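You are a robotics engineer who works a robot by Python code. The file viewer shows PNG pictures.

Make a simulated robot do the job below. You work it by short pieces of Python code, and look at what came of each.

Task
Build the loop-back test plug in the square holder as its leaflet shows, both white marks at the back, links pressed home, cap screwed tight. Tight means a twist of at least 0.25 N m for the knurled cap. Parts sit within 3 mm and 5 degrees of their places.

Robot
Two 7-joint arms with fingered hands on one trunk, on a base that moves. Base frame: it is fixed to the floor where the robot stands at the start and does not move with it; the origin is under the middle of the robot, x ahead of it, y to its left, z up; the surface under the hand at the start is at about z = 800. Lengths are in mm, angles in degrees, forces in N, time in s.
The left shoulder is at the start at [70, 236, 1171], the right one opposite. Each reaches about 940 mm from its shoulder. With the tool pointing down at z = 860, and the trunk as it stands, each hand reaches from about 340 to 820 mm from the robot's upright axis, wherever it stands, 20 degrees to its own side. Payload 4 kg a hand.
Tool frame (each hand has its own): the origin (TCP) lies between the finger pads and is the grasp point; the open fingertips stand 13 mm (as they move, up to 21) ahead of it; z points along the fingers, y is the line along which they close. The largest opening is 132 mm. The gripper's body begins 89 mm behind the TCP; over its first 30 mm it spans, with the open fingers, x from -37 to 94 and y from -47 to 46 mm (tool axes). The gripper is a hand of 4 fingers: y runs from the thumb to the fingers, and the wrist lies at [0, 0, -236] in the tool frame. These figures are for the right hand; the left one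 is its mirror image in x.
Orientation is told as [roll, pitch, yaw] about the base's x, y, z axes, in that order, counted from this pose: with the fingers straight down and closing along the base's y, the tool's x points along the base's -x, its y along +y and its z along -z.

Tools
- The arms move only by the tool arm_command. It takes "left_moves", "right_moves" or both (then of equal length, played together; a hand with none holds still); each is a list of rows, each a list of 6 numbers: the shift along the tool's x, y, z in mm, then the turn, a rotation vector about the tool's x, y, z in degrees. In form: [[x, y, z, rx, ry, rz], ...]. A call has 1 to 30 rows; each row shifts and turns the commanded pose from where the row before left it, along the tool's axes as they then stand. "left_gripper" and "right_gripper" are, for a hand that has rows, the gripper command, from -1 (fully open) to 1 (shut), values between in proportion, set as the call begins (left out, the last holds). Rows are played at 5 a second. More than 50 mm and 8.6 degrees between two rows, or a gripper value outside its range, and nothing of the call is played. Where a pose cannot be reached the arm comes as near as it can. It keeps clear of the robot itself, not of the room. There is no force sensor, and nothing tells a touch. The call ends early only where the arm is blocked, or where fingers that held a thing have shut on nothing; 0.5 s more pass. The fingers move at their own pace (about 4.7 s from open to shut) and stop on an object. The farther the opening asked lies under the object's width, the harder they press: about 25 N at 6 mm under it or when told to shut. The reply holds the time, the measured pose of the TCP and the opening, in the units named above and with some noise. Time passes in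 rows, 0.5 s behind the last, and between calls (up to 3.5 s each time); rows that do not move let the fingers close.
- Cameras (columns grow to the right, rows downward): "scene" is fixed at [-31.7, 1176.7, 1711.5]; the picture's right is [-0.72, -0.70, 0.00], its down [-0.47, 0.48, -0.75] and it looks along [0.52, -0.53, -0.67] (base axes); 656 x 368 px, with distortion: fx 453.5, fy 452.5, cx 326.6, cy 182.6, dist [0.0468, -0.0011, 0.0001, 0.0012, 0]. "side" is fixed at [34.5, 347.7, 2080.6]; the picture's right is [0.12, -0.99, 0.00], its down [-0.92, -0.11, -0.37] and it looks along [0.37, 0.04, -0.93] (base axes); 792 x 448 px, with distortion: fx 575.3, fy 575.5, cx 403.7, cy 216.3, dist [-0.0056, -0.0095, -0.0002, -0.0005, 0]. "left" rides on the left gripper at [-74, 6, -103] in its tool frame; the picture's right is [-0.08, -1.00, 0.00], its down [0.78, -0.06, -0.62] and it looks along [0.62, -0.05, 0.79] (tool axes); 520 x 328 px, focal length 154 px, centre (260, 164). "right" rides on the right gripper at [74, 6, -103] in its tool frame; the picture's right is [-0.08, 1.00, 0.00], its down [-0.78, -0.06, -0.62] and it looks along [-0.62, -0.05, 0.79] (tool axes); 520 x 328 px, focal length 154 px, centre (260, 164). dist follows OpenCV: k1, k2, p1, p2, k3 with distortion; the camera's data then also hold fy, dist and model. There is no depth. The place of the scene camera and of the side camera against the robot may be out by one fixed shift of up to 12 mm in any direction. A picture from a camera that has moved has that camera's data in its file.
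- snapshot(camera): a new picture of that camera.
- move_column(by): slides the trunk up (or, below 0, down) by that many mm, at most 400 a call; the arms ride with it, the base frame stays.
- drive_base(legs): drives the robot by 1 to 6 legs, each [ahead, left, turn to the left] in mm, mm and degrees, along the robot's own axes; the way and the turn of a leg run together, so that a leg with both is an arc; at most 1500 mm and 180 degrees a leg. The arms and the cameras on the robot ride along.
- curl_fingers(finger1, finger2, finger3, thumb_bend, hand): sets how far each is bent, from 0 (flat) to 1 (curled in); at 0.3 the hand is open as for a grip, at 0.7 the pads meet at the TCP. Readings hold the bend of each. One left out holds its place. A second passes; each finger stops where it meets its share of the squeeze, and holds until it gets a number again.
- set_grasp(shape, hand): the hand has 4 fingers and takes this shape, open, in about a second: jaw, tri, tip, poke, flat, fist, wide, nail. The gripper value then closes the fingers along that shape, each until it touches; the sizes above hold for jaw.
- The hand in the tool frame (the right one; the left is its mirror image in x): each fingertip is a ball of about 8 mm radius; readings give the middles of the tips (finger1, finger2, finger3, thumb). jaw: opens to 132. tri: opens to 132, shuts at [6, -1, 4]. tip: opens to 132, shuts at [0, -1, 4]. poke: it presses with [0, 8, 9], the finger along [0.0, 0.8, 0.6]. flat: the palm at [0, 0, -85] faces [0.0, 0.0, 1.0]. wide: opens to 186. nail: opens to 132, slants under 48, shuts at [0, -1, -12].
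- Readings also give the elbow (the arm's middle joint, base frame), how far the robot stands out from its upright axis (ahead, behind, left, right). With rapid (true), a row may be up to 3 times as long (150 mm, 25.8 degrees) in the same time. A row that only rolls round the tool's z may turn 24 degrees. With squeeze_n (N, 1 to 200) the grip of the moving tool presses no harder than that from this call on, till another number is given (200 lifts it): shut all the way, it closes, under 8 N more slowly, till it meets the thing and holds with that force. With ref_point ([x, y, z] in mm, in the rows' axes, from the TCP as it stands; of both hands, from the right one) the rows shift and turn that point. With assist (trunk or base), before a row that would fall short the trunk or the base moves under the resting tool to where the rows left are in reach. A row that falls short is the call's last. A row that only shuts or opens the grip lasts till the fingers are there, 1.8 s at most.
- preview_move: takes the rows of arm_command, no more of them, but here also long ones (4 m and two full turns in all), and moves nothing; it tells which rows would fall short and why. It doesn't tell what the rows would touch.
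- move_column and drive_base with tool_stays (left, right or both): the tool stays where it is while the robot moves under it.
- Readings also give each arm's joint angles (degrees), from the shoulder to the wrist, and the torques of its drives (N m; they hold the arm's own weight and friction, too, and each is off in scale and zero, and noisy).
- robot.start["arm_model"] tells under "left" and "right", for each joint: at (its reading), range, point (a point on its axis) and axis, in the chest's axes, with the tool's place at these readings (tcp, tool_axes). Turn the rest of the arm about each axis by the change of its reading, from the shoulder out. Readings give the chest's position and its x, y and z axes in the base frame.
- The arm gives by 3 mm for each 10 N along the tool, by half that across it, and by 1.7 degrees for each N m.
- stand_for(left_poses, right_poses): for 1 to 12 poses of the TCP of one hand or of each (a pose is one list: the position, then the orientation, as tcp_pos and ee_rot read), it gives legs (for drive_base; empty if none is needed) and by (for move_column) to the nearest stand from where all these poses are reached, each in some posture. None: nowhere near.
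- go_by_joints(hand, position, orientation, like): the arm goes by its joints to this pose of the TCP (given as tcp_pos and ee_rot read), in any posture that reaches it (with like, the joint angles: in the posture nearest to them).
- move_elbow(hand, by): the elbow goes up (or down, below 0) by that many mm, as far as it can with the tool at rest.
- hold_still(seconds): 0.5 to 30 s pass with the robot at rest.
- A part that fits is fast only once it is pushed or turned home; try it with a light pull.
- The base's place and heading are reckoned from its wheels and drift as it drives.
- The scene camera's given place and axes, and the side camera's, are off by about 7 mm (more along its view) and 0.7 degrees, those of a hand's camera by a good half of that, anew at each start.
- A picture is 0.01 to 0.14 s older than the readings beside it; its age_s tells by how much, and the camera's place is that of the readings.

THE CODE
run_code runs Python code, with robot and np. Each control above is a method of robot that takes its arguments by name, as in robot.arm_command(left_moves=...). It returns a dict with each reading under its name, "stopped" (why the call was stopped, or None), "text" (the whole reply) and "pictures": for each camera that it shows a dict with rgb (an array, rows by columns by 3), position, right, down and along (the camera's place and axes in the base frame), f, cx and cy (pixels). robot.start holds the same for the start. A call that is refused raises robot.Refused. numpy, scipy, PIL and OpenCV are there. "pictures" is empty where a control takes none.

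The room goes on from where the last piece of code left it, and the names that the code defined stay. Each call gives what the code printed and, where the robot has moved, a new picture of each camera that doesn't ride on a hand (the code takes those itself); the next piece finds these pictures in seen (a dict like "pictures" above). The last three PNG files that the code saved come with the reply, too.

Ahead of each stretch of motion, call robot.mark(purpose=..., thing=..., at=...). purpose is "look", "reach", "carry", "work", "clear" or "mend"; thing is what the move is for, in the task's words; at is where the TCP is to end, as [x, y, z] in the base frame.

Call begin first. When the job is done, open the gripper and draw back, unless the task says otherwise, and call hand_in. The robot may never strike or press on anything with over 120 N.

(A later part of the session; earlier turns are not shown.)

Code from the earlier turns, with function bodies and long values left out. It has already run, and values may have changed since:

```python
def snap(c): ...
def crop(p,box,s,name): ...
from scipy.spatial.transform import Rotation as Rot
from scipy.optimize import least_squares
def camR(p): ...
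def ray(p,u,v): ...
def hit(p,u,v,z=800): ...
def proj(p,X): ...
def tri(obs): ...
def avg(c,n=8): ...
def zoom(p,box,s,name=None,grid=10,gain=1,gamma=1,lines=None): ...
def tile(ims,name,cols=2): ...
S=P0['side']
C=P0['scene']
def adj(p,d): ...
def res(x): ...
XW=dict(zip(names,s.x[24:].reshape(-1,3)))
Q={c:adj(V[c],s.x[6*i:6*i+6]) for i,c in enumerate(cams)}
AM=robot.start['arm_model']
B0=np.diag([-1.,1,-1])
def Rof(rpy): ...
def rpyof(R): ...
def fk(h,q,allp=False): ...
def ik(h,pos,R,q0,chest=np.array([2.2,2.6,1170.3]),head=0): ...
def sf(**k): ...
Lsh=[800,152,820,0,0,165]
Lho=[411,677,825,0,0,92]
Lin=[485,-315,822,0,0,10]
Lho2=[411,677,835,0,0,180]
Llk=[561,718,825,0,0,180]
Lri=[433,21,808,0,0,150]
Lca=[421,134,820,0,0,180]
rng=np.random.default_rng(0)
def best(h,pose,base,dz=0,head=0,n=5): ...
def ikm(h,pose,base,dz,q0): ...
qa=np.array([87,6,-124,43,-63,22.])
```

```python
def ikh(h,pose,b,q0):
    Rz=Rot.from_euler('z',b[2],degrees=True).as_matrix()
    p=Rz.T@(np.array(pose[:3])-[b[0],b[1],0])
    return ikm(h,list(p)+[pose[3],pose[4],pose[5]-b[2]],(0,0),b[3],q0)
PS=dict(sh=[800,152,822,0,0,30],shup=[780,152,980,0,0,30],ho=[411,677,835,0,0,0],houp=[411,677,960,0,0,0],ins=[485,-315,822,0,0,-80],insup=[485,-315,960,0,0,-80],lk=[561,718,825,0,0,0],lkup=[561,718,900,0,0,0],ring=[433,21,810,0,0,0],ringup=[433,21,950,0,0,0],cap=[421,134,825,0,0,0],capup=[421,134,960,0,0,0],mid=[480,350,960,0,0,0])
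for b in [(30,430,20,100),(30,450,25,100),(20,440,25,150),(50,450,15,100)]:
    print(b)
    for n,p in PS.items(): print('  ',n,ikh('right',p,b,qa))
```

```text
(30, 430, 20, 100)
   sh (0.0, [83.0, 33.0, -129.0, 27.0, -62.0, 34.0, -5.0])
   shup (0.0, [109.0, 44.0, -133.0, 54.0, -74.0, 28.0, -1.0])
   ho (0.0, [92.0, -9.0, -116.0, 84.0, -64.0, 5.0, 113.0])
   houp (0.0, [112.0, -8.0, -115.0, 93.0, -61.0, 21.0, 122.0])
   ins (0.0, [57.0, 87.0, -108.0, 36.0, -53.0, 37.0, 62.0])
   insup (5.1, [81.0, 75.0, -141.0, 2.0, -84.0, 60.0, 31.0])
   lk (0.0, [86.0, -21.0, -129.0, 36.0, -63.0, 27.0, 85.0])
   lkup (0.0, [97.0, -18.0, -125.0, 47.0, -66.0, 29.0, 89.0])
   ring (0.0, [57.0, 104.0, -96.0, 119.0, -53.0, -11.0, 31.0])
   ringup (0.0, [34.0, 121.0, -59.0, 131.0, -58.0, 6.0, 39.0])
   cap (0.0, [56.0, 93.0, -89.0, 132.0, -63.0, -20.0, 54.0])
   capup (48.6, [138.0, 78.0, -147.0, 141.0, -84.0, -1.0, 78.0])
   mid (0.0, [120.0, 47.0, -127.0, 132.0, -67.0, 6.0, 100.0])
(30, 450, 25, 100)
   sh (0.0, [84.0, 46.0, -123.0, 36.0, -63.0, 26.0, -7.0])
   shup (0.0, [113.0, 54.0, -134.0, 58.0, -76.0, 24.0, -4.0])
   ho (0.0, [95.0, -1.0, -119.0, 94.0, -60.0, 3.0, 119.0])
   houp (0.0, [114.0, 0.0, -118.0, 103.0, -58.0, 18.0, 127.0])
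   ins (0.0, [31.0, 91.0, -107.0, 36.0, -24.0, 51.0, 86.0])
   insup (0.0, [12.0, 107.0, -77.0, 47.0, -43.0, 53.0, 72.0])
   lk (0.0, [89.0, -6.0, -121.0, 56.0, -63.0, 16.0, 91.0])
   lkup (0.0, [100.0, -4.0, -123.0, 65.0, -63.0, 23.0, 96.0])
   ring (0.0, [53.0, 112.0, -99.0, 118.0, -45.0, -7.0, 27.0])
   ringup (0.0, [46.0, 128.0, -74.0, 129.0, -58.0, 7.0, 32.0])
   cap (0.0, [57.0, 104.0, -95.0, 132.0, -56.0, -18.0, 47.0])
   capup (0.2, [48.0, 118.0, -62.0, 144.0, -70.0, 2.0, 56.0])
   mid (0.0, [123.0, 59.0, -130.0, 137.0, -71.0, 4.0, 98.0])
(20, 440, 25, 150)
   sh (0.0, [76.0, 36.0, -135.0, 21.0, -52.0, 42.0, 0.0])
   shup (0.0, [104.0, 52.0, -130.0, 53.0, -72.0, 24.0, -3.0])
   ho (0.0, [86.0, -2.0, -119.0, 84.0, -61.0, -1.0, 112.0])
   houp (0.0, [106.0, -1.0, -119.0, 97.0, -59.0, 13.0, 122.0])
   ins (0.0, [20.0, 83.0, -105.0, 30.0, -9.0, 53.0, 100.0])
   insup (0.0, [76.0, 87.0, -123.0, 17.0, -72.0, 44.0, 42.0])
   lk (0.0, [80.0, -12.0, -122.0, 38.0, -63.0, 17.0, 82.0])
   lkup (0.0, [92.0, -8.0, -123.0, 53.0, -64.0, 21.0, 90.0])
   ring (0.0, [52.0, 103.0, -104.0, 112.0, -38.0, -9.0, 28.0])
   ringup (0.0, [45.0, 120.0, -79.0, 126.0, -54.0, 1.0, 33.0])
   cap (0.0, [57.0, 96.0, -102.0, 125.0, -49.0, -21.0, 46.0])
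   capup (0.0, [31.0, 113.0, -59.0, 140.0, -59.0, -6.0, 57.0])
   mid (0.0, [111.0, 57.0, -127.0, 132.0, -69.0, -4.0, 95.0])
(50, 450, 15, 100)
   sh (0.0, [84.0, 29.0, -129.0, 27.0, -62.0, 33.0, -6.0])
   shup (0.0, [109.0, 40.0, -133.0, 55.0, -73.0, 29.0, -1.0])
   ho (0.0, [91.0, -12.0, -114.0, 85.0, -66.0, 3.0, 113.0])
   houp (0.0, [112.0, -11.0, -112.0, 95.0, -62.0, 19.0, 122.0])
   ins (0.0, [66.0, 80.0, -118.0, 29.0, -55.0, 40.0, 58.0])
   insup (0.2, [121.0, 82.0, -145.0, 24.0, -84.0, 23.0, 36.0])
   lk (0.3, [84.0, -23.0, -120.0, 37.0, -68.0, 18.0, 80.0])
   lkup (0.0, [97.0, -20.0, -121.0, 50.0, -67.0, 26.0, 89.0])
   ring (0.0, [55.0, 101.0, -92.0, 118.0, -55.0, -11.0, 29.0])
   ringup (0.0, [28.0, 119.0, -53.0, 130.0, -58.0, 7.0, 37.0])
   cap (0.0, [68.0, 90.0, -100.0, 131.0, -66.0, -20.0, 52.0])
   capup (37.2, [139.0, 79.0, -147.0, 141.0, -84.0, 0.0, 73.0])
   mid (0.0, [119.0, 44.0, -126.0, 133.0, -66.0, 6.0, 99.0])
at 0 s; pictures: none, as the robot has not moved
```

```python
LOG=[]
def show(r,h='right'):
    global last
    last=r; LOG.append({k:v for k,v in r.items() if k not in('pictures',)})
    print('t',r['time'],'stop',r['stopped'],'| pos',r[h+'_tcp_pos'],'rot',r[h+'_ee_rot'],'gap',r[h+'_finger_gap'],'\n q',r[h+'_joint angles'],'tq',r[h+'_joint torques'],'\n tips',r[h+'_fingertips'],'bend',r[h+'_bend'],'chest',r['chest position'])
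    return r
robot.mark(purpose='reach',thing='plug shell',at=[800,152,822])
show(robot.move_column(by=100))
r=show(robot.drive_base(legs=[[134,425,25.2]]))
print(r['text'])
```

```text
t 1.8 stop None | pos [561.2, 13.6, 1223.9] rot [-0.2, 0.2, 0.0] gap 131.9 
 q [134.7, -5.3, -120.0, 64.2, -83.6, 54.0, 60.1] tq [11.71, 6.1, 6.01, -6.52, 0.09, -0.01, -0.06] 
 tips [[23.4, 74.2, 5.2], [-0.7, 74.8, 4.5], [-23.3, 74.3, 5.6], [0.1, -75.5, 3.7]] bend [0.3, 0.3, 0.3, 0.3] chest [4.3, 2.6, 1270.6]
t 5.2 stop None | pos [534.5, 707.4, 1224.2] rot [-0.2, 0.0, 26.1] gap 131.9 
 q [134.7, -5.2, -119.9, 64.3, -83.6, 53.9, 60.2] tq [12.44, 6.14, 6.35, -6.5, 0.12, -0.05, -0.04] 
 tips [[23.4, 74.2, 5.2], [-0.7, 74.8, 4.5], [-23.3, 74.3, 5.6], [0.1, -75.5, 3.7]] bend [0.3, 0.3, 0.3, 0.3] chest [40.4, 452.4, 1270.4]
time: 5.2
left_tcp_pos: [127.1, 1001.4, 1221.2]
left_ee_rot: [-0.2, 0.1, 26.0]
left_finger_gap: 131.6
left_shape: jaw
left_bend: [0.3, 0.3, 0.3, 0.3]
left_fingertips: [[-22.2, 73.9, 4.8], [0.3, 73.5, 4.9], [22.8, 73.7, 5.4], [-0.3, -75.9, 4.2]]
left_joint angles: [18.4, 136.4, -2.6, 120.7, -81.0, 47.5, -154.3]
left_joint torques: [5.93, 18.76, 8.21, -4.16, -0.08, 0.01, 0.04]
left_elbow: [-153.0, 889.9, 1517.4]
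right_tcp_pos: [534.5, 707.4, 1224.2]
right_ee_rot: [-0.2, 0.0, 26.1]
right_finger_gap: 131.9
right_shape: jaw
right_bend: [0.3, 0.3, 0.3, 0.3]
right_fingertips: [[23.4, 74.2, 5.2], [-0.7, 74.8, 4.5], [-23.3, 74.3, 5.6], [0.1, -75.5, 3.7]]
right_joint angles: [134.7, -5.2, -119.9, 64.3, -83.6, 53.9, 60.2]
right_joint torques: [12.44, 6.14, 6.35, -6.5, 0.12, -0.05, -0.04]
right_elbow: [409.8, 433.8, 1502.1]
trunk travel left (down, up): [-750.0, 190.0]
robot x, y, heading: [39.5, 447.9, 25.8]
stands out: [614.0, 288.0, 560.0, 296.0]
chest position: [40.4, 452.4, 1270.4]
chest axes: [[0.8986, 0.4388, -0.0027], [-0.4388, 0.8986, -0.0023], [0.0014, 0.0032, 1.0]]
at 5 s; pictures: scene, side
```

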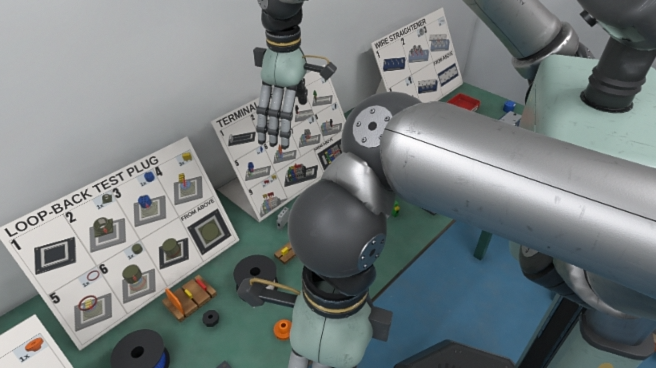

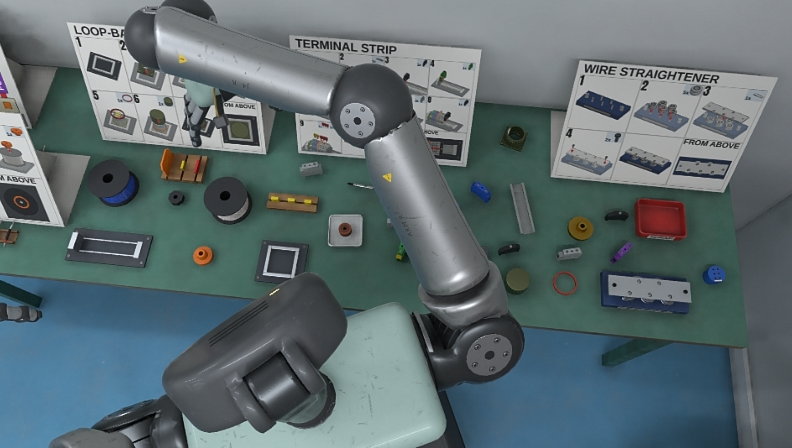

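```python
VW={}
def pose(r=None):
    r=r or last; return np.array(r['right_tcp_pos'],float),Rof(r['right_ee_rot'])
def view(name,n=6):
    p=avg('right',n); p['cx']=259.5;p['cy']=163.5; p['tp'],p['tR']=pose(); p['tips']=np.array(last['right_fingertips']); p['gap']=last['right_finger_gap']; VW[name]=p
    print(name,'mount',(p['tR'].T@(p['position']-p['tp'])).round(2),(camR(p)@p['tR']).round(4).tolist()); return p
def rows_for(p0,R0_,wps):
    # wps: (pos, rpy, mm per row[, deg per row])
    rows=[];p=np.array(p0,float);R=R0_
    for w in wps:
        p1=np.array(w[0],float);R1=Rof(w[1]) if np.ndim(w[1])==1 else w[1];st=w[2];dg=w[3] if len(w)>3 else 8
        rv=Rot.from_matrix(R.T@R1).as_rotvec()
        n=max(1,int(np.ceil(max(np.linalg.norm(p1-p)/st,np.degrees(np.linalg.norm(rv))/dg)-1e-6)))
        d=(p1-p)/n
        for i in range(n):
            rows.append([round(float(x),4) for x in np.r_[R.T@d,np.degrees(rv/n)]]); R=R@Rot.from_rotvec(rv/n).as_matrix()
        p=p1
    return rows,p,R
cmd=list(pose())
def prev(wps):
    rows,_,_=rows_for(*cmd,wps); print(len(rows),'rows:',robot.preview_move(right_moves=rows)['text'])
def go(wps,grip=None,sq=None,pad=0,**k):
    global cmd
    rows,p,R=rows_for(*cmd,wps); rows+=[[0]*6]*pad
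    if grip is not None: k['right_gripper']=grip
    if sq is not None: k['squeeze_n']=sq
    r=show(robot.arm_command(right_moves=rows,**k)); cmd=[p,R]
    print(' err',(pose()[0]-p).round(1),np.degrees(Rot.from_matrix(pose()[1]@R.T).as_rotvec()).round(2))
    if r['stopped']: print(r['text'])
    return r
def gv(mm): return float(np.clip(1-2*mm/132,-1,1))
p=view('v0')
zoom(p,(0,0,520,328),3,'a.png',grid=20,gain=1.2)
zoom(p,(215,130,345,230),10,None,grid=0,gain=1.1).rotate(180).save('b.png')
prev([([640,330,1060],[0,0,22],45),([720,165,980],[0,0,20],35)])
```

```text
v0 mount [  74.65    6.37 -102.82] [[-0.079, 0.9969, 0.0001], [-0.7862, -0.0623, -0.6149], [-0.613, -0.0487, 0.7887]]
16 rows: every row is in reach
right fingertips at the last pose, as now bent (base frame): [[672.0, 224.0, 975.0], [693.0, 232.0, 975.0], [715.0, 239.0, 975.0], [744.0, 92.0, 975.0]]
at 5 s; pictures: scene, side, a.png, b.png
```

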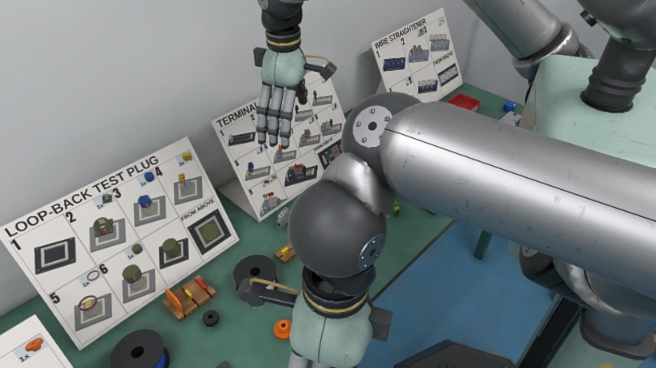

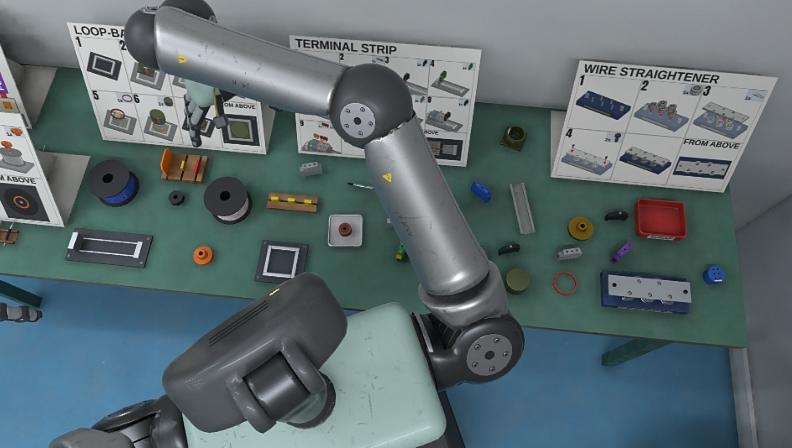

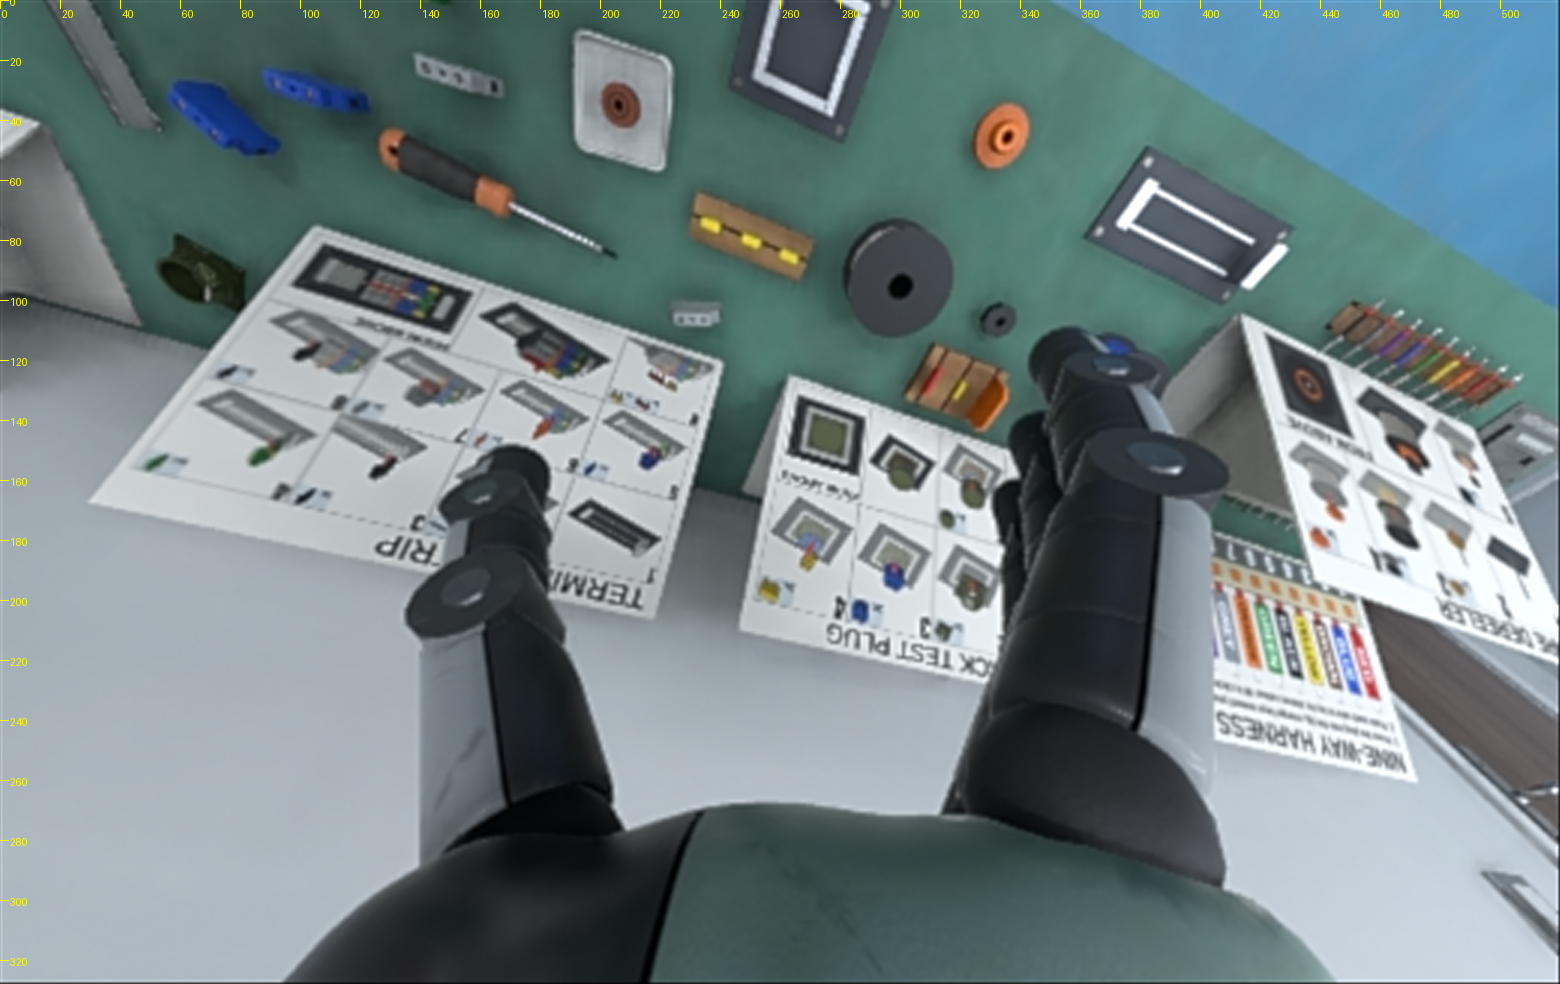

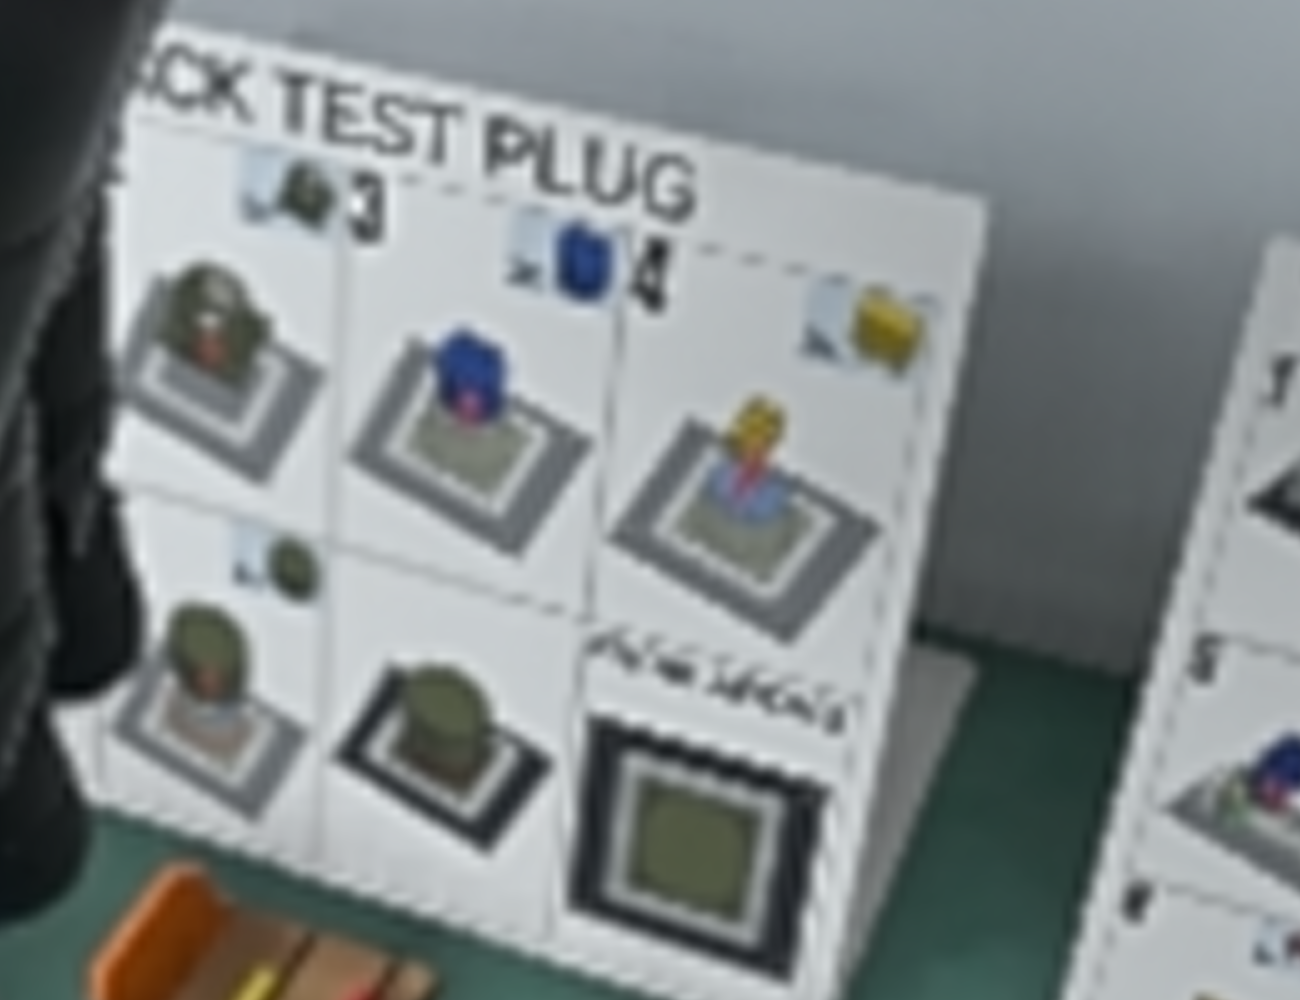

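```python
print(hit(p,105,75,806).round(),XW['tsBR'].round(),hit(p,240.7,120,806).round(),XW['tsBL'].round())
go([([640,330,1050],[0,0,22],45),([720,160,965],[0,0,20],35)],grip=gv(80))
p=view('v1')
zoom(p,(0,0,520,328),3,'a.png',grid=20,gain=1.2)
```

```text
[703. 278. 806.] [706. 267. 806.] [687. 695. 806.] [699. 689. 806.]
t 9.3 stop None | pos [719.2, 157.7, 963.0] rot [0.2, 0.3, 20.0] gap 79.1 
 q [125.3, 68.6, -138.6, 83.9, -76.2, 13.9, 17.5] tq [9.46, -10.65, 11.28, -1.26, 0.06, -0.09, 0.0] 
 tips [[23.2, 47.6, 4.8], [0.3, 48.2, 5.4], [-23.2, 48.3, 4.9], [0.4, -50.2, 2.5]] bend [0.46, 0.46, 0.46, 0.46] chest [41.1, 448.7, 1269.9]
 err [-0.8 -2.3 -2. ] [ 0.09  0.35 -0.  ]
v1 mount [  75.82    5.52 -104.59] [[-0.0769, 0.997, 0.0009], [-0.7834, -0.0599, -0.6186], [-0.6168, -0.0482, 0.7857]]
at 9 s; pictures: scene, side, a.png
```

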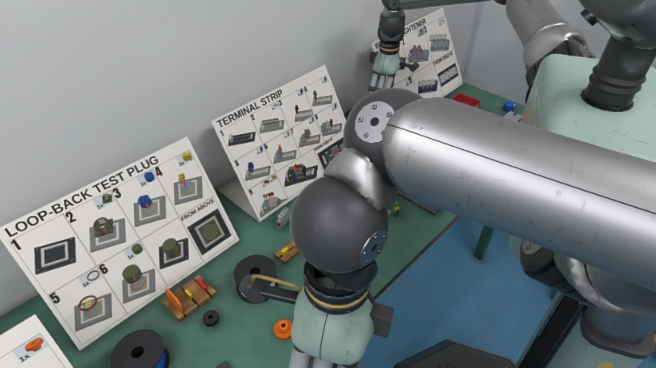

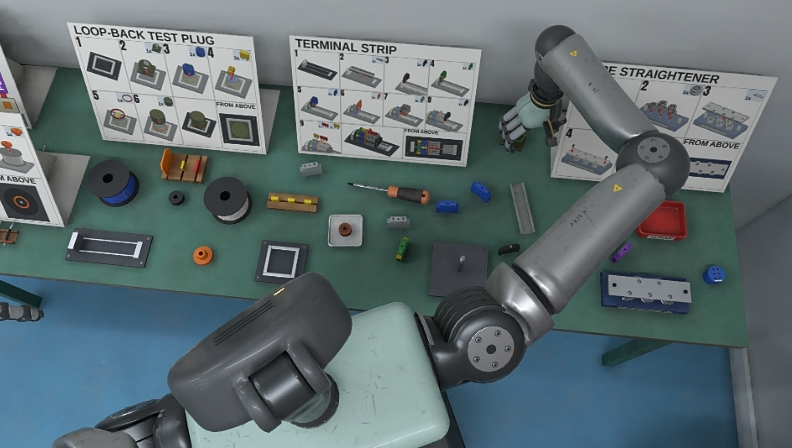

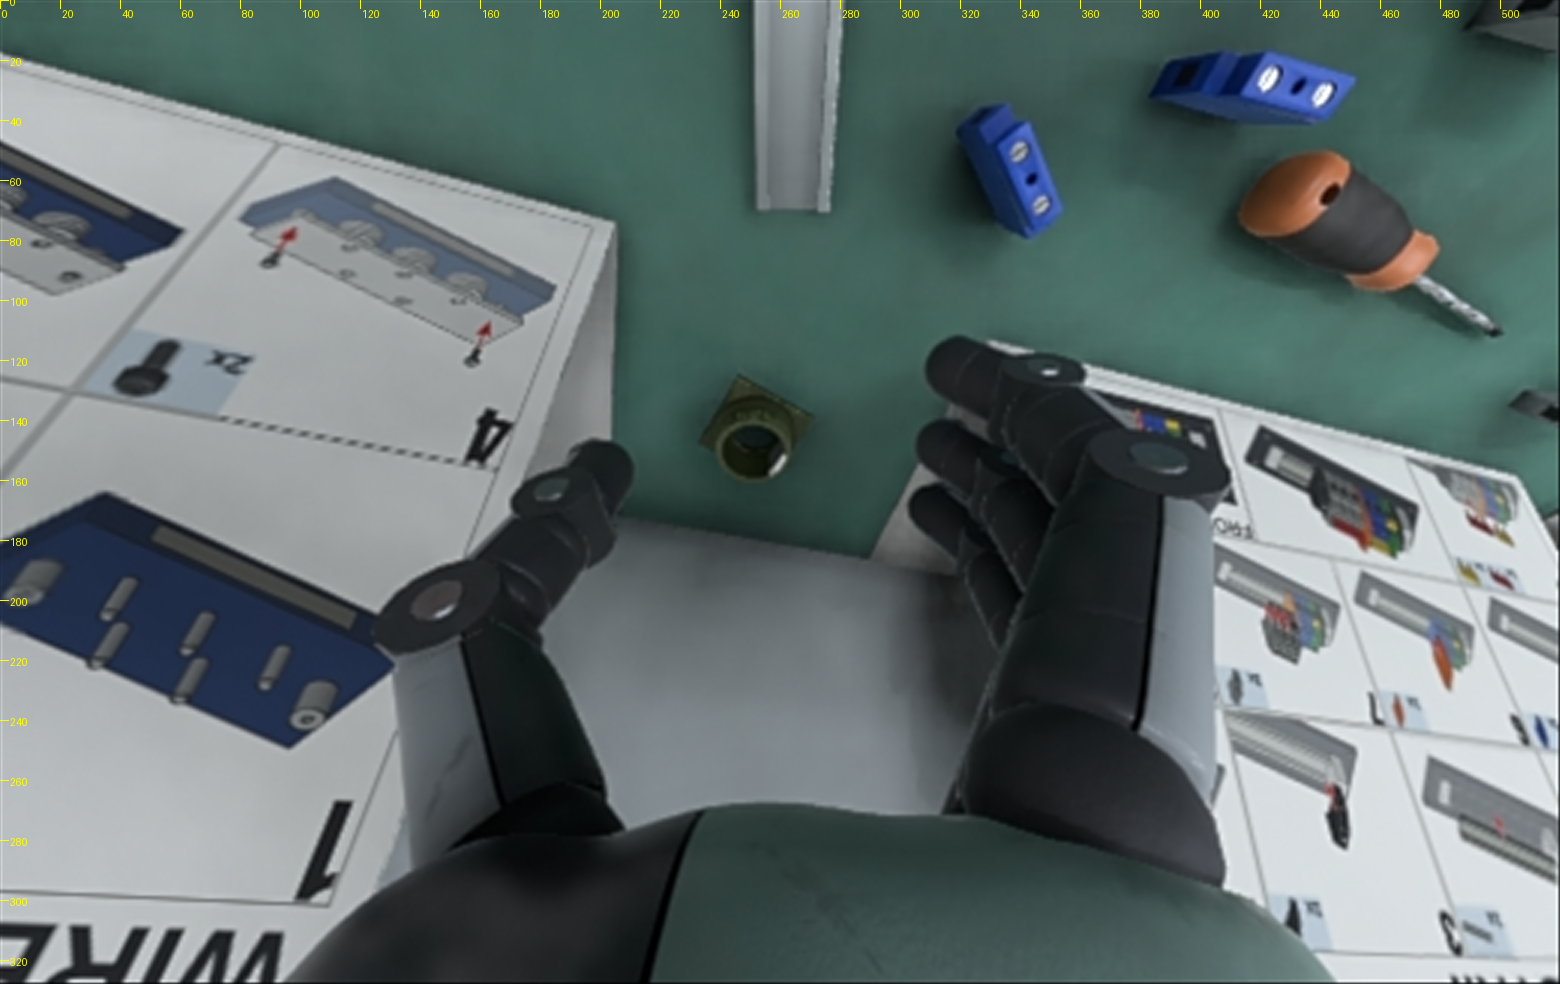

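```python
for i in range(3):
    q=snap('right'); print(q['position'],q['along'],q['age_s'])
print(VW['v1']['position'],VW['v1']['along'])
p=view('v1b')
zoom(p,(222,115,282,170),16,'a.png',grid=5,gain=1.8)
for n,uv,z in [('wsBL',(205.3,73.7),806),('tsBR',(329,113.3),806),('stop',(251,150),831),('wall',(250,180),802)]: print(n,hit(p,*uv,z).round(1),XW.get(n))
print(tri([(p,329,113.3),(VW['v0'],105,75)]),tri([(p,503.5,158),(VW['v0'],240.7,120)]))
```

```text
[ 646.7  136.8 1068. ] [ 0.5913  0.1668 -0.7891] 0.122
[ 646.7  136.8 1068. ] [ 0.5913  0.1668 -0.7891] 0.122
[ 646.7  136.8 1068. ] [ 0.5913  0.1668 -0.7891] 0.122
[ 646.7  136.8 1068. ] [ 0.5913  0.1668 -0.7891]
v1b mount [  75.82    5.52 -104.59] [[-0.0769, 0.997, 0.0009], [-0.7834, -0.0599, -0.6186], [-0.6168, -0.0482, 0.7857]]
wsBL [701.8  69.3 806. ] [699.51841679  58.35099934 806.01494697]
tsBR [705.4 278.2 806. ] [705.7022214  267.48910666 806.1897245 ]
stop [798.3 163.5 831. ] [799.67771754 150.75584232 831.06462846]
wall [900.3 184.6 802. ] None
(array([704.23026307, 277.97924603, 805.61296897]), [array([ 0.2, -0.7]), array([0.1, 0.5])]) (array([690.96050397, 695.63341968, 800.06892594]), [array([ 0.3, -0.6]), array([-0.1,  0.4])])
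at 9 s; pictures: a.png
```

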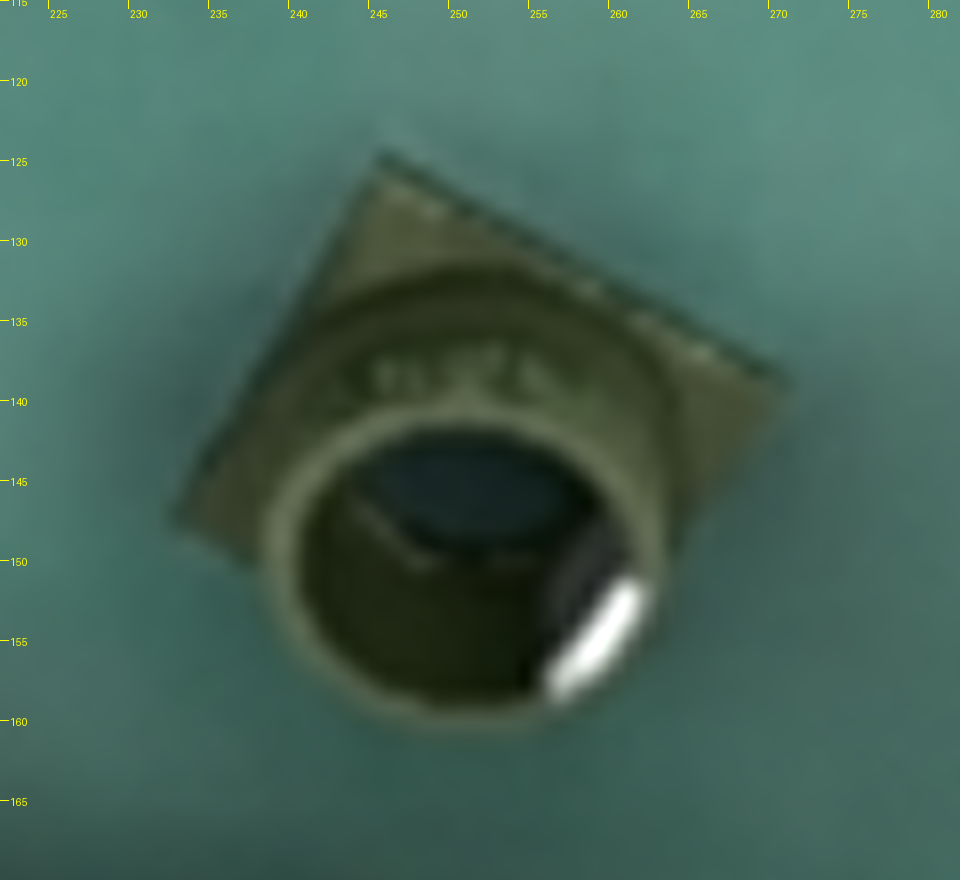

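```python
robot.mark(purpose='reach',thing='plug shell',at=[798,163,827])
prev([([792,163,875],[0,0,20],30),([798,163,825],[0,0,20],30)])
go([([792,163,875],[0,0,20],25)],pad=1)
p=view('v2')
zoom(p,(0,0,520,328),3,'a.png',grid=20,gain=1.2)
zoom(p,(205,85,295,175),12,'b.png',grid=5,gain=1.8)
```

```text
6 rows: every row is in reach
right fingertips at the last pose, as now bent (base frame): [[758.0, 197.0, 819.0], [780.0, 205.0, 819.0], [802.0, 213.0, 819.0], [813.0, 113.0, 821.0]]
t 11.0 stop None | pos [789.0, 159.6, 872.9] rot [0.2, 0.3, 20.0] gap 79.1 
 q [98.1, 55.9, -127.5, 56.7, -65.9, 20.5, 9.6] tq [12.27, -1.97, 8.54, -3.04, 0.21, 0.08, -0.07] 
 tips [[23.2, 47.6, 4.8], [0.3, 48.2, 5.4], [-23.2, 48.3, 4.9], [0.4, -50.2, 2.5]] bend [0.46, 0.46, 0.46, 0.46] chest [40.8, 448.7, 1270.2]
 err [-3.  -3.4 -2.1] [ 0.09  0.35 -0.  ]
v2 mount [  74.23    5.79 -103.79] [[-0.0756, 0.9972, -0.0007], [-0.7843, -0.06, -0.6173], [-0.6157, -0.0461, 0.7866]]
at 11 s; pictures: scene, side, a.png, b.png
```

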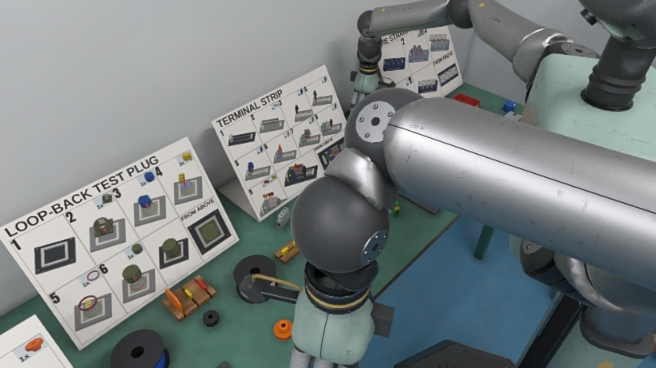

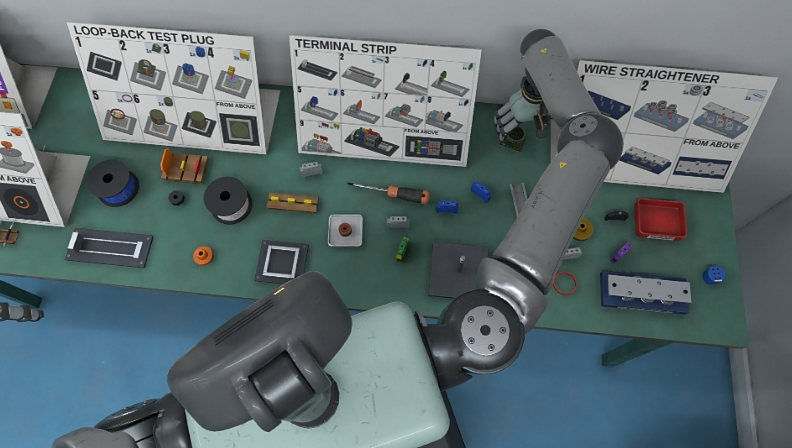

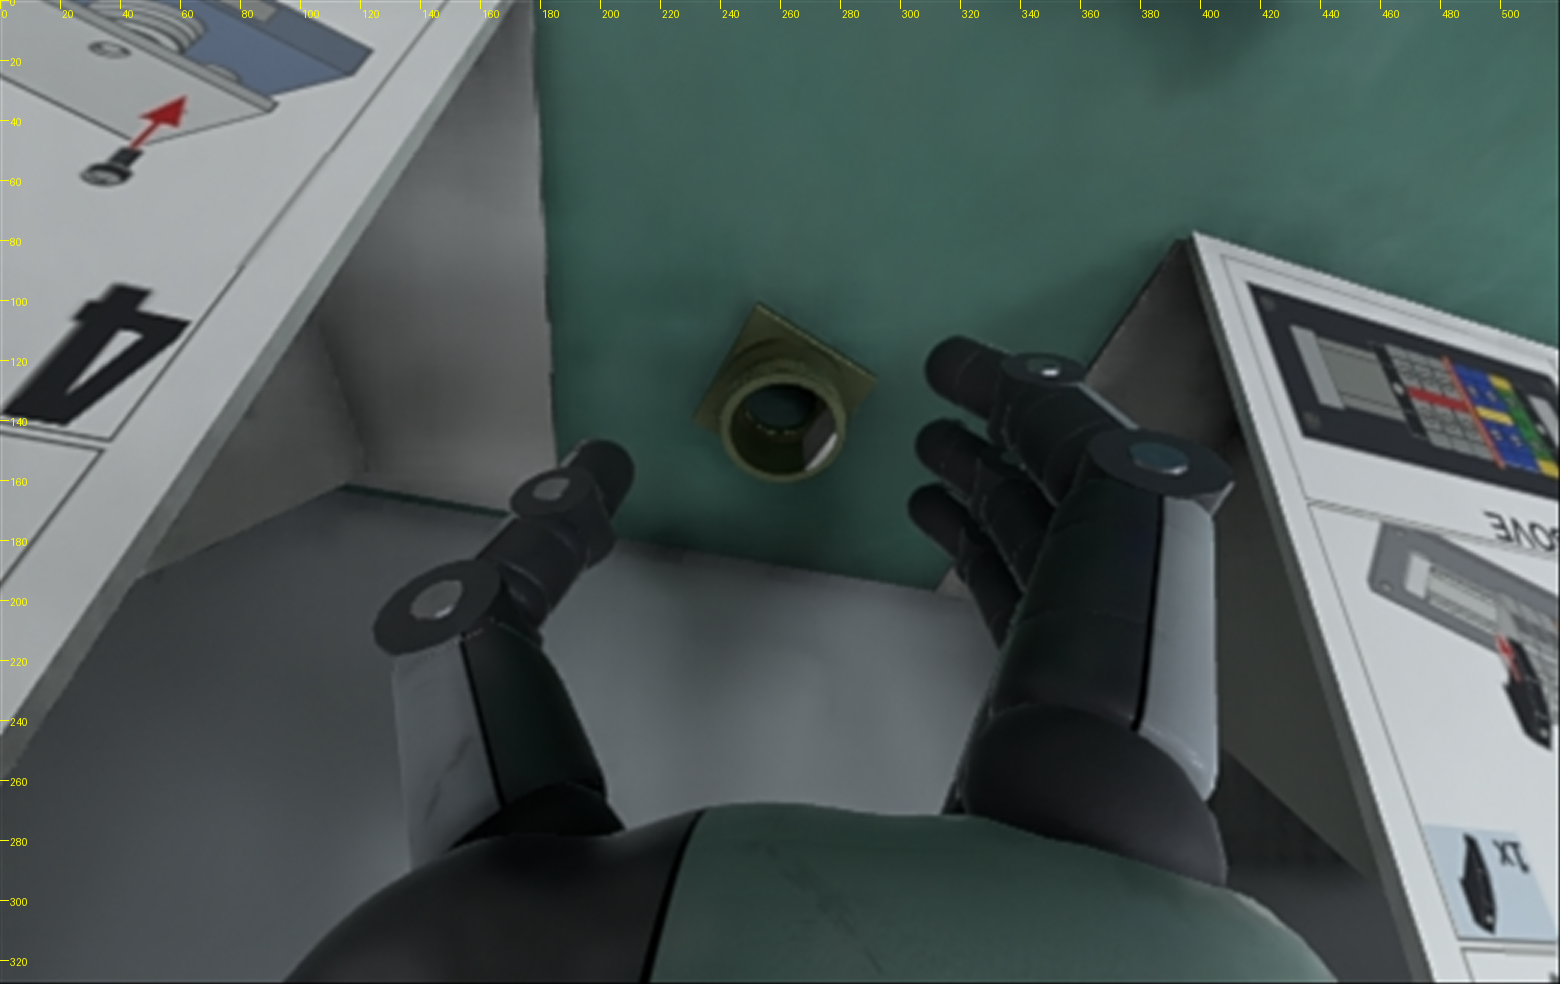

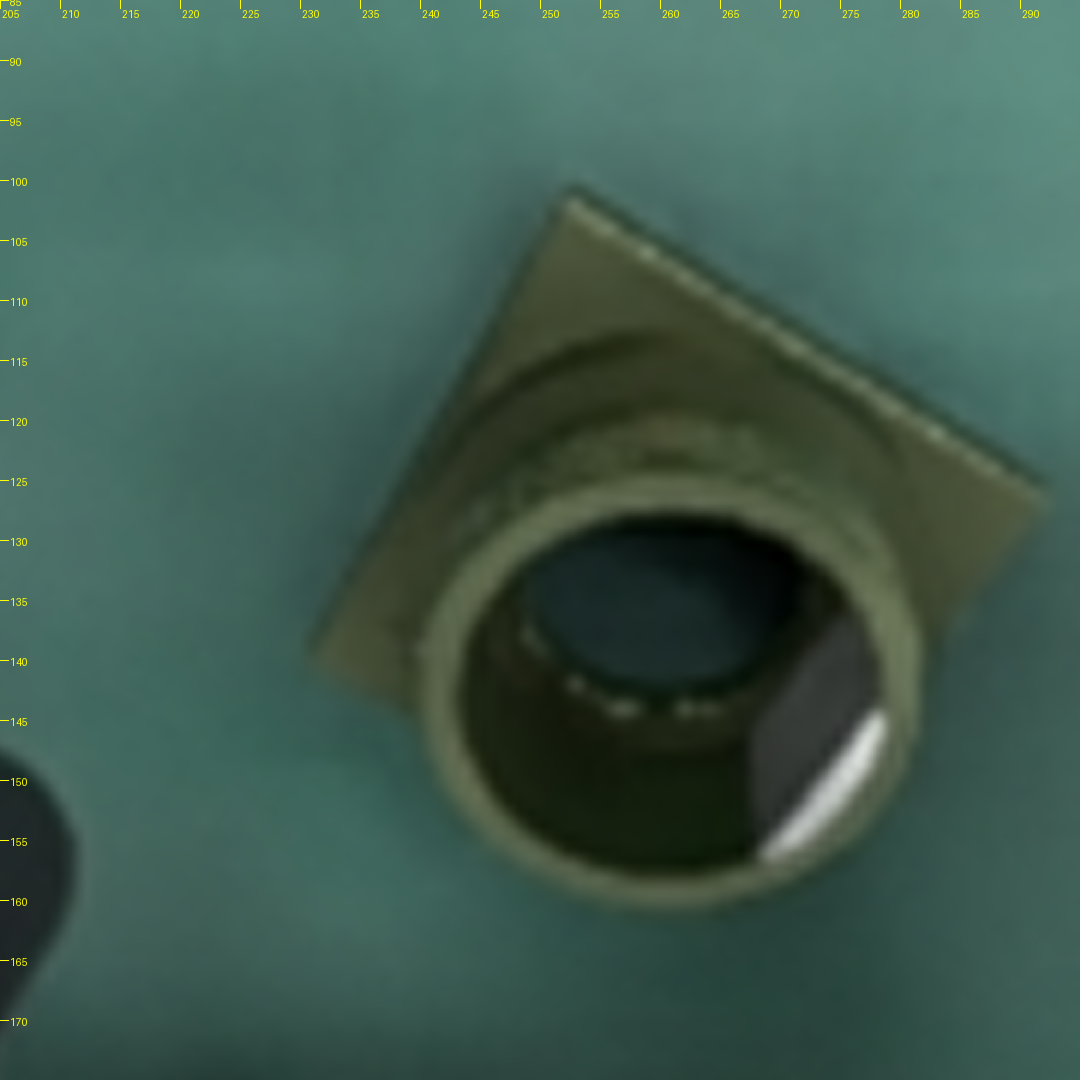

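```python
from scipy.ndimage import map_coordinates
def circ(c,r,a0=0,a1=360,n=48,R=None):
    a=np.radians(np.linspace(a0,a1,n)); P_=np.stack([r*np.cos(a),r*np.sin(a),0*a],1)
    return (P_ if R is None else P_@R.T)+np.array(c)
def seg(a,b,n=16,m=0.08): 
    t=np.linspace(m,1-m,n)[:,None]; return np.array(a)*(1-t)+np.array(b)*t
def Rz(a): return Rot.from_euler('z',a,degrees=True).as_matrix()
LUM=np.array([.3,.59,.11])
def find_edges(p,L,w,rng=2.0,sign=0,minmag=2):
    uv=proj(p,L); t=np.gradient(uv,axis=0); t/=np.linalg.norm(t,axis=1)[:,None]+1e-9; nrm=np.stack([t[:,1],-t[:,0]],1)
    img=p['f32']@np.array(w,float); s=np.arange(-rng-.5,rng+.51,0.1)
    pts=uv[:,None,:]+s[None,:,None]*nrm[:,None,:]
    v=map_coordinates(img,[pts[...,1],pts[...,0]],order=3,mode='nearest')
    g=(v[:,10:]-v[:,:-10]); sc=s[5:-5]; g=np.abs(g) if sign==0 else g*sign
    k=g.argmax(1); mag=g.max(1); ok=(k>0)&(k<len(sc)-1)&(mag>minmag)
    H,W=img.shape; ok&=(uv[:,0]>2)&(uv[:,0]<W-3)&(uv[:,1]>2)&(uv[:,1]<H-3)
    return uv+sc[k][:,None]*nrm,nrm,ok
def fit(model,x0,sig,rngs=(3,2,1.2,1.0),extra=None,verbose=True):
    # model(dict)-> list of (view, curve, colour weights, sign)
    keys=[k for k in x0 if sig.get(k,0)>0]; base=dict(x0); x=np.array([x0[k] for k in keys],float); xp=x.copy(); sg=np.array([sig[k] for k in keys])
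    D=lambda x:{**base,**dict(zip(keys,x))}
    for rg in rngs:
        E=[find_edges(p,L,w,rg,sn) for p,L,w,sn in model(D(x))]
        def f(x):
            r=[(((proj(p,L)-e[0])*e[1]).sum(1))[e[2]]/0.25 for (p,L,_,_),e in zip(model(D(x)),E)]
            return np.concatenate(r+[(x-xp)/sg]+([extra(D(x))] if extra else []))
        s=least_squares(f,x,loss='soft_l1'); x=s.x
    sd=np.sqrt(np.diag(np.linalg.inv(s.jac.T@s.jac)))
    if verbose:
        print(' '.join(f'{k}={v:.2f}±{e:.2f}' for k,v,e in zip(keys,x,sd)))
        print('  curves:',[(int(e[2].sum()),round(float(np.median(np.abs(((proj(p,L)-e[0])*e[1]).sum(1)[e[2]]))),2) if e[2].any() else None) for (p,L,_,_),e in zip(model(D(x)),E)])
    return D(x)
def overlay(p,Ls,name=None,s=10,gain=1.5,m=8,box=None):
    uv=np.vstack([proj(p,L) for L in Ls]); box=box or (int(uv[:,0].min()-m),int(uv[:,1].min()-m),int(uv[:,0].max()+m),int(uv[:,1].max()+m))
    return zoom(p,box,s,name,gain=gain,lines=Ls)
OL=np.array([1,0,-1.])   # olive against bench
def shell_curves(d,p):
    c=np.array([d['x'],d['y'],d['z']]);R=Rz(d['a']);h=d['w']/2
    K=lambda x,y,z:c+R@[x,y,z]
    return [(p,circ(c,d['ri'],d['a']+45,d['a']+315,40),LUM,0),(p,circ(c,d['ro'],-40,80,20),OL,0),(p,circ(c,d['ro'],130,270,20),LUM,0),
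      (p,seg(K(-h,h,-d['H']),K(h,h,-d['H'])),OL,0),(p,seg(K(-h,h,-d['H']),K(-h,-h,-d['H'])),OL,0),
      (p,seg(K(h,h,4-d['H']),K(h,8,4-d['H']),6),OL,0),(p,seg(K(-h,-h,4-d['H']),K(-h+12,-h,4-d['H']),6),OL,0)]
m=lambda d:shell_curves(d,VW['v1b'])+shell_curves(d,VW['v2'])
print(tri([(VW['v1b'],251,150.2),(VW['v2'],261,143.5)]),tri([(VW['v1b'],245.7,124.3),(VW['v2'],252.5,100)]))
SH=fit(m,dict(x=798,y=163,z=831,a=73,ri=19.5,ro=23,w=56,H=30),dict(x=9,y=9,z=9,a=9,ri=3,ro=3,w=5,H=5))
tile([overlay(VW[v],[c[1] for c in shell_curves(SH,VW[v])],s=s) for v,s in (('v1b',13),('v2',9))],'a.png')
```

```text
(array([799.12950433, 164.13442466, 831.28003868]), [array([0.2, 0.3]), array([-0.4, -0.5])]) (array([767.34223341, 145.1714811 , 797.35248757]), [array([0.4, 0.1]), array([-0.7, -0.2])])
x=801.90±0.38 y=165.07±0.11 z=828.41±0.65 a=74.20±0.18 ri=19.64±0.09 ro=23.13±0.11 w=55.85±0.25 H=29.02±0.20
  curves: [(40, 0.25), (20, 0.1), (10, 0.29), (16, 0.1), (16, 0.19), (6, 0.33), (6, 0.19), (40, 0.09), (20, 0.2), (19, 0.31), (16, 0.05), (16, 0.11), (6, 0.18), (6, 0.11)]
at 11 s; pictures: a.png
```

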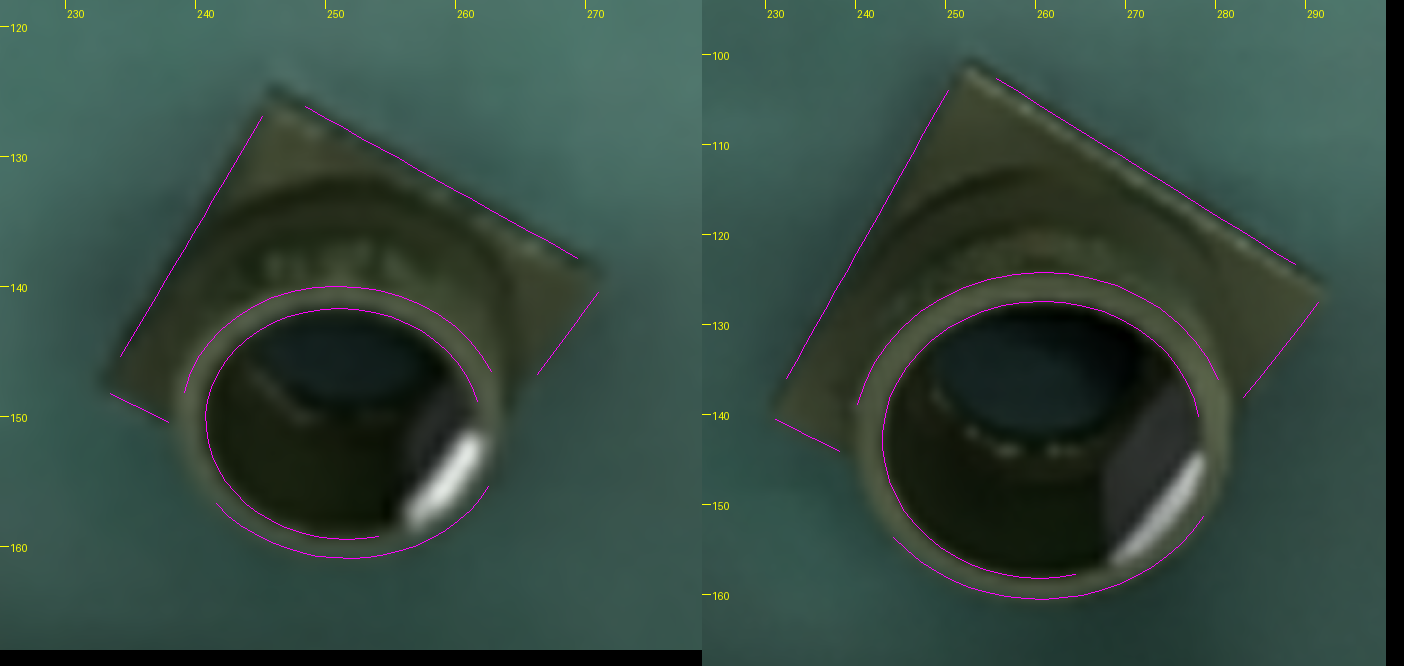

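```python
Mp=np.array([75.2,5.6,-103.3]); MR=Rot.from_matrix([camR(VW[v])@VW[v]['tR'] for v in('v0','v1','v2')]).mean().as_matrix()
def toolcam(p,d=None):
    q=dict(p); q['position']=Mp.copy(); q['right'],q['down'],q['along']=MR
    return q if d is None else adj(q,np.array([d[k] for k in('mx','my','mz','ax','ay','az')]))
def ballsil(q,c,r,a0,a1,n=14):
    # silhouette arc; angles in the picture (0 = right, 90 = down)
    v=np.array(c)-q['position'];D=np.linalg.norm(v);v=v/D
    e1=q['right']-v*(q['right']@v);e1/=np.linalg.norm(e1);e2=np.cross(v,e1)
    a=np.radians(np.linspace(a0,a1,n))[:,None]
    return np.array(c)-v*r*r/D+r*np.sqrt(1-r*r/D/D)*(np.cos(a)*e1+np.sin(a)*e2)
def tipc(d,v,tips):
    q=toolcam(VW[v],d); o=[]
    for t,(a0,a1) in zip(tips,[(160,280),(170,260),(170,260),(-100,20)]):
        if t is not None: o.append((q,ballsil(q,t,d['rt'] if a0<0 else d['r'],a0,a1),LUM,0))
    return o
T0=[[22.8,74.1,5.1],[0,74.1,5.1],None,[0,-75.7,4]];T1=[[22.8,48,5.0],[0,48,5],[-22.8,48,5],[0,-50.2,2.8]]
M0=dict(mx=0,my=0,mz=0,ax=0,ay=0,az=0,r=8,rt=8.5)
MT=fit(lambda d:tipc(d,'v0',T0)+tipc(d,'v2',T1),M0,dict(mx=3,my=3,mz=3,ax=.3,ay=.3,az=.3,r=1,rt=1),rngs=(4,3,2,1.2))
tile([overlay(tipc(MT,v,T)[0][0],[c[1] for c in tipc(MT,v,T)],s=7,gain=2) for v,T in (('v0',T0),('v2',T1))],'a.png',1)
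```

```text
mx=-2.37±0.42 my=0.90±0.46 mz=-1.09±0.42 ax=-0.37±0.16 ay=0.22±0.23 az=0.05±0.11 r=7.86±0.14 rt=9.73±0.20
  curves: [(14, 0.1), (14, 0.1), (14, 0.13), (14, 0.08), (14, 0.11), (14, 0.09), (14, 0.33)]
at 11 s; pictures: a.png
```

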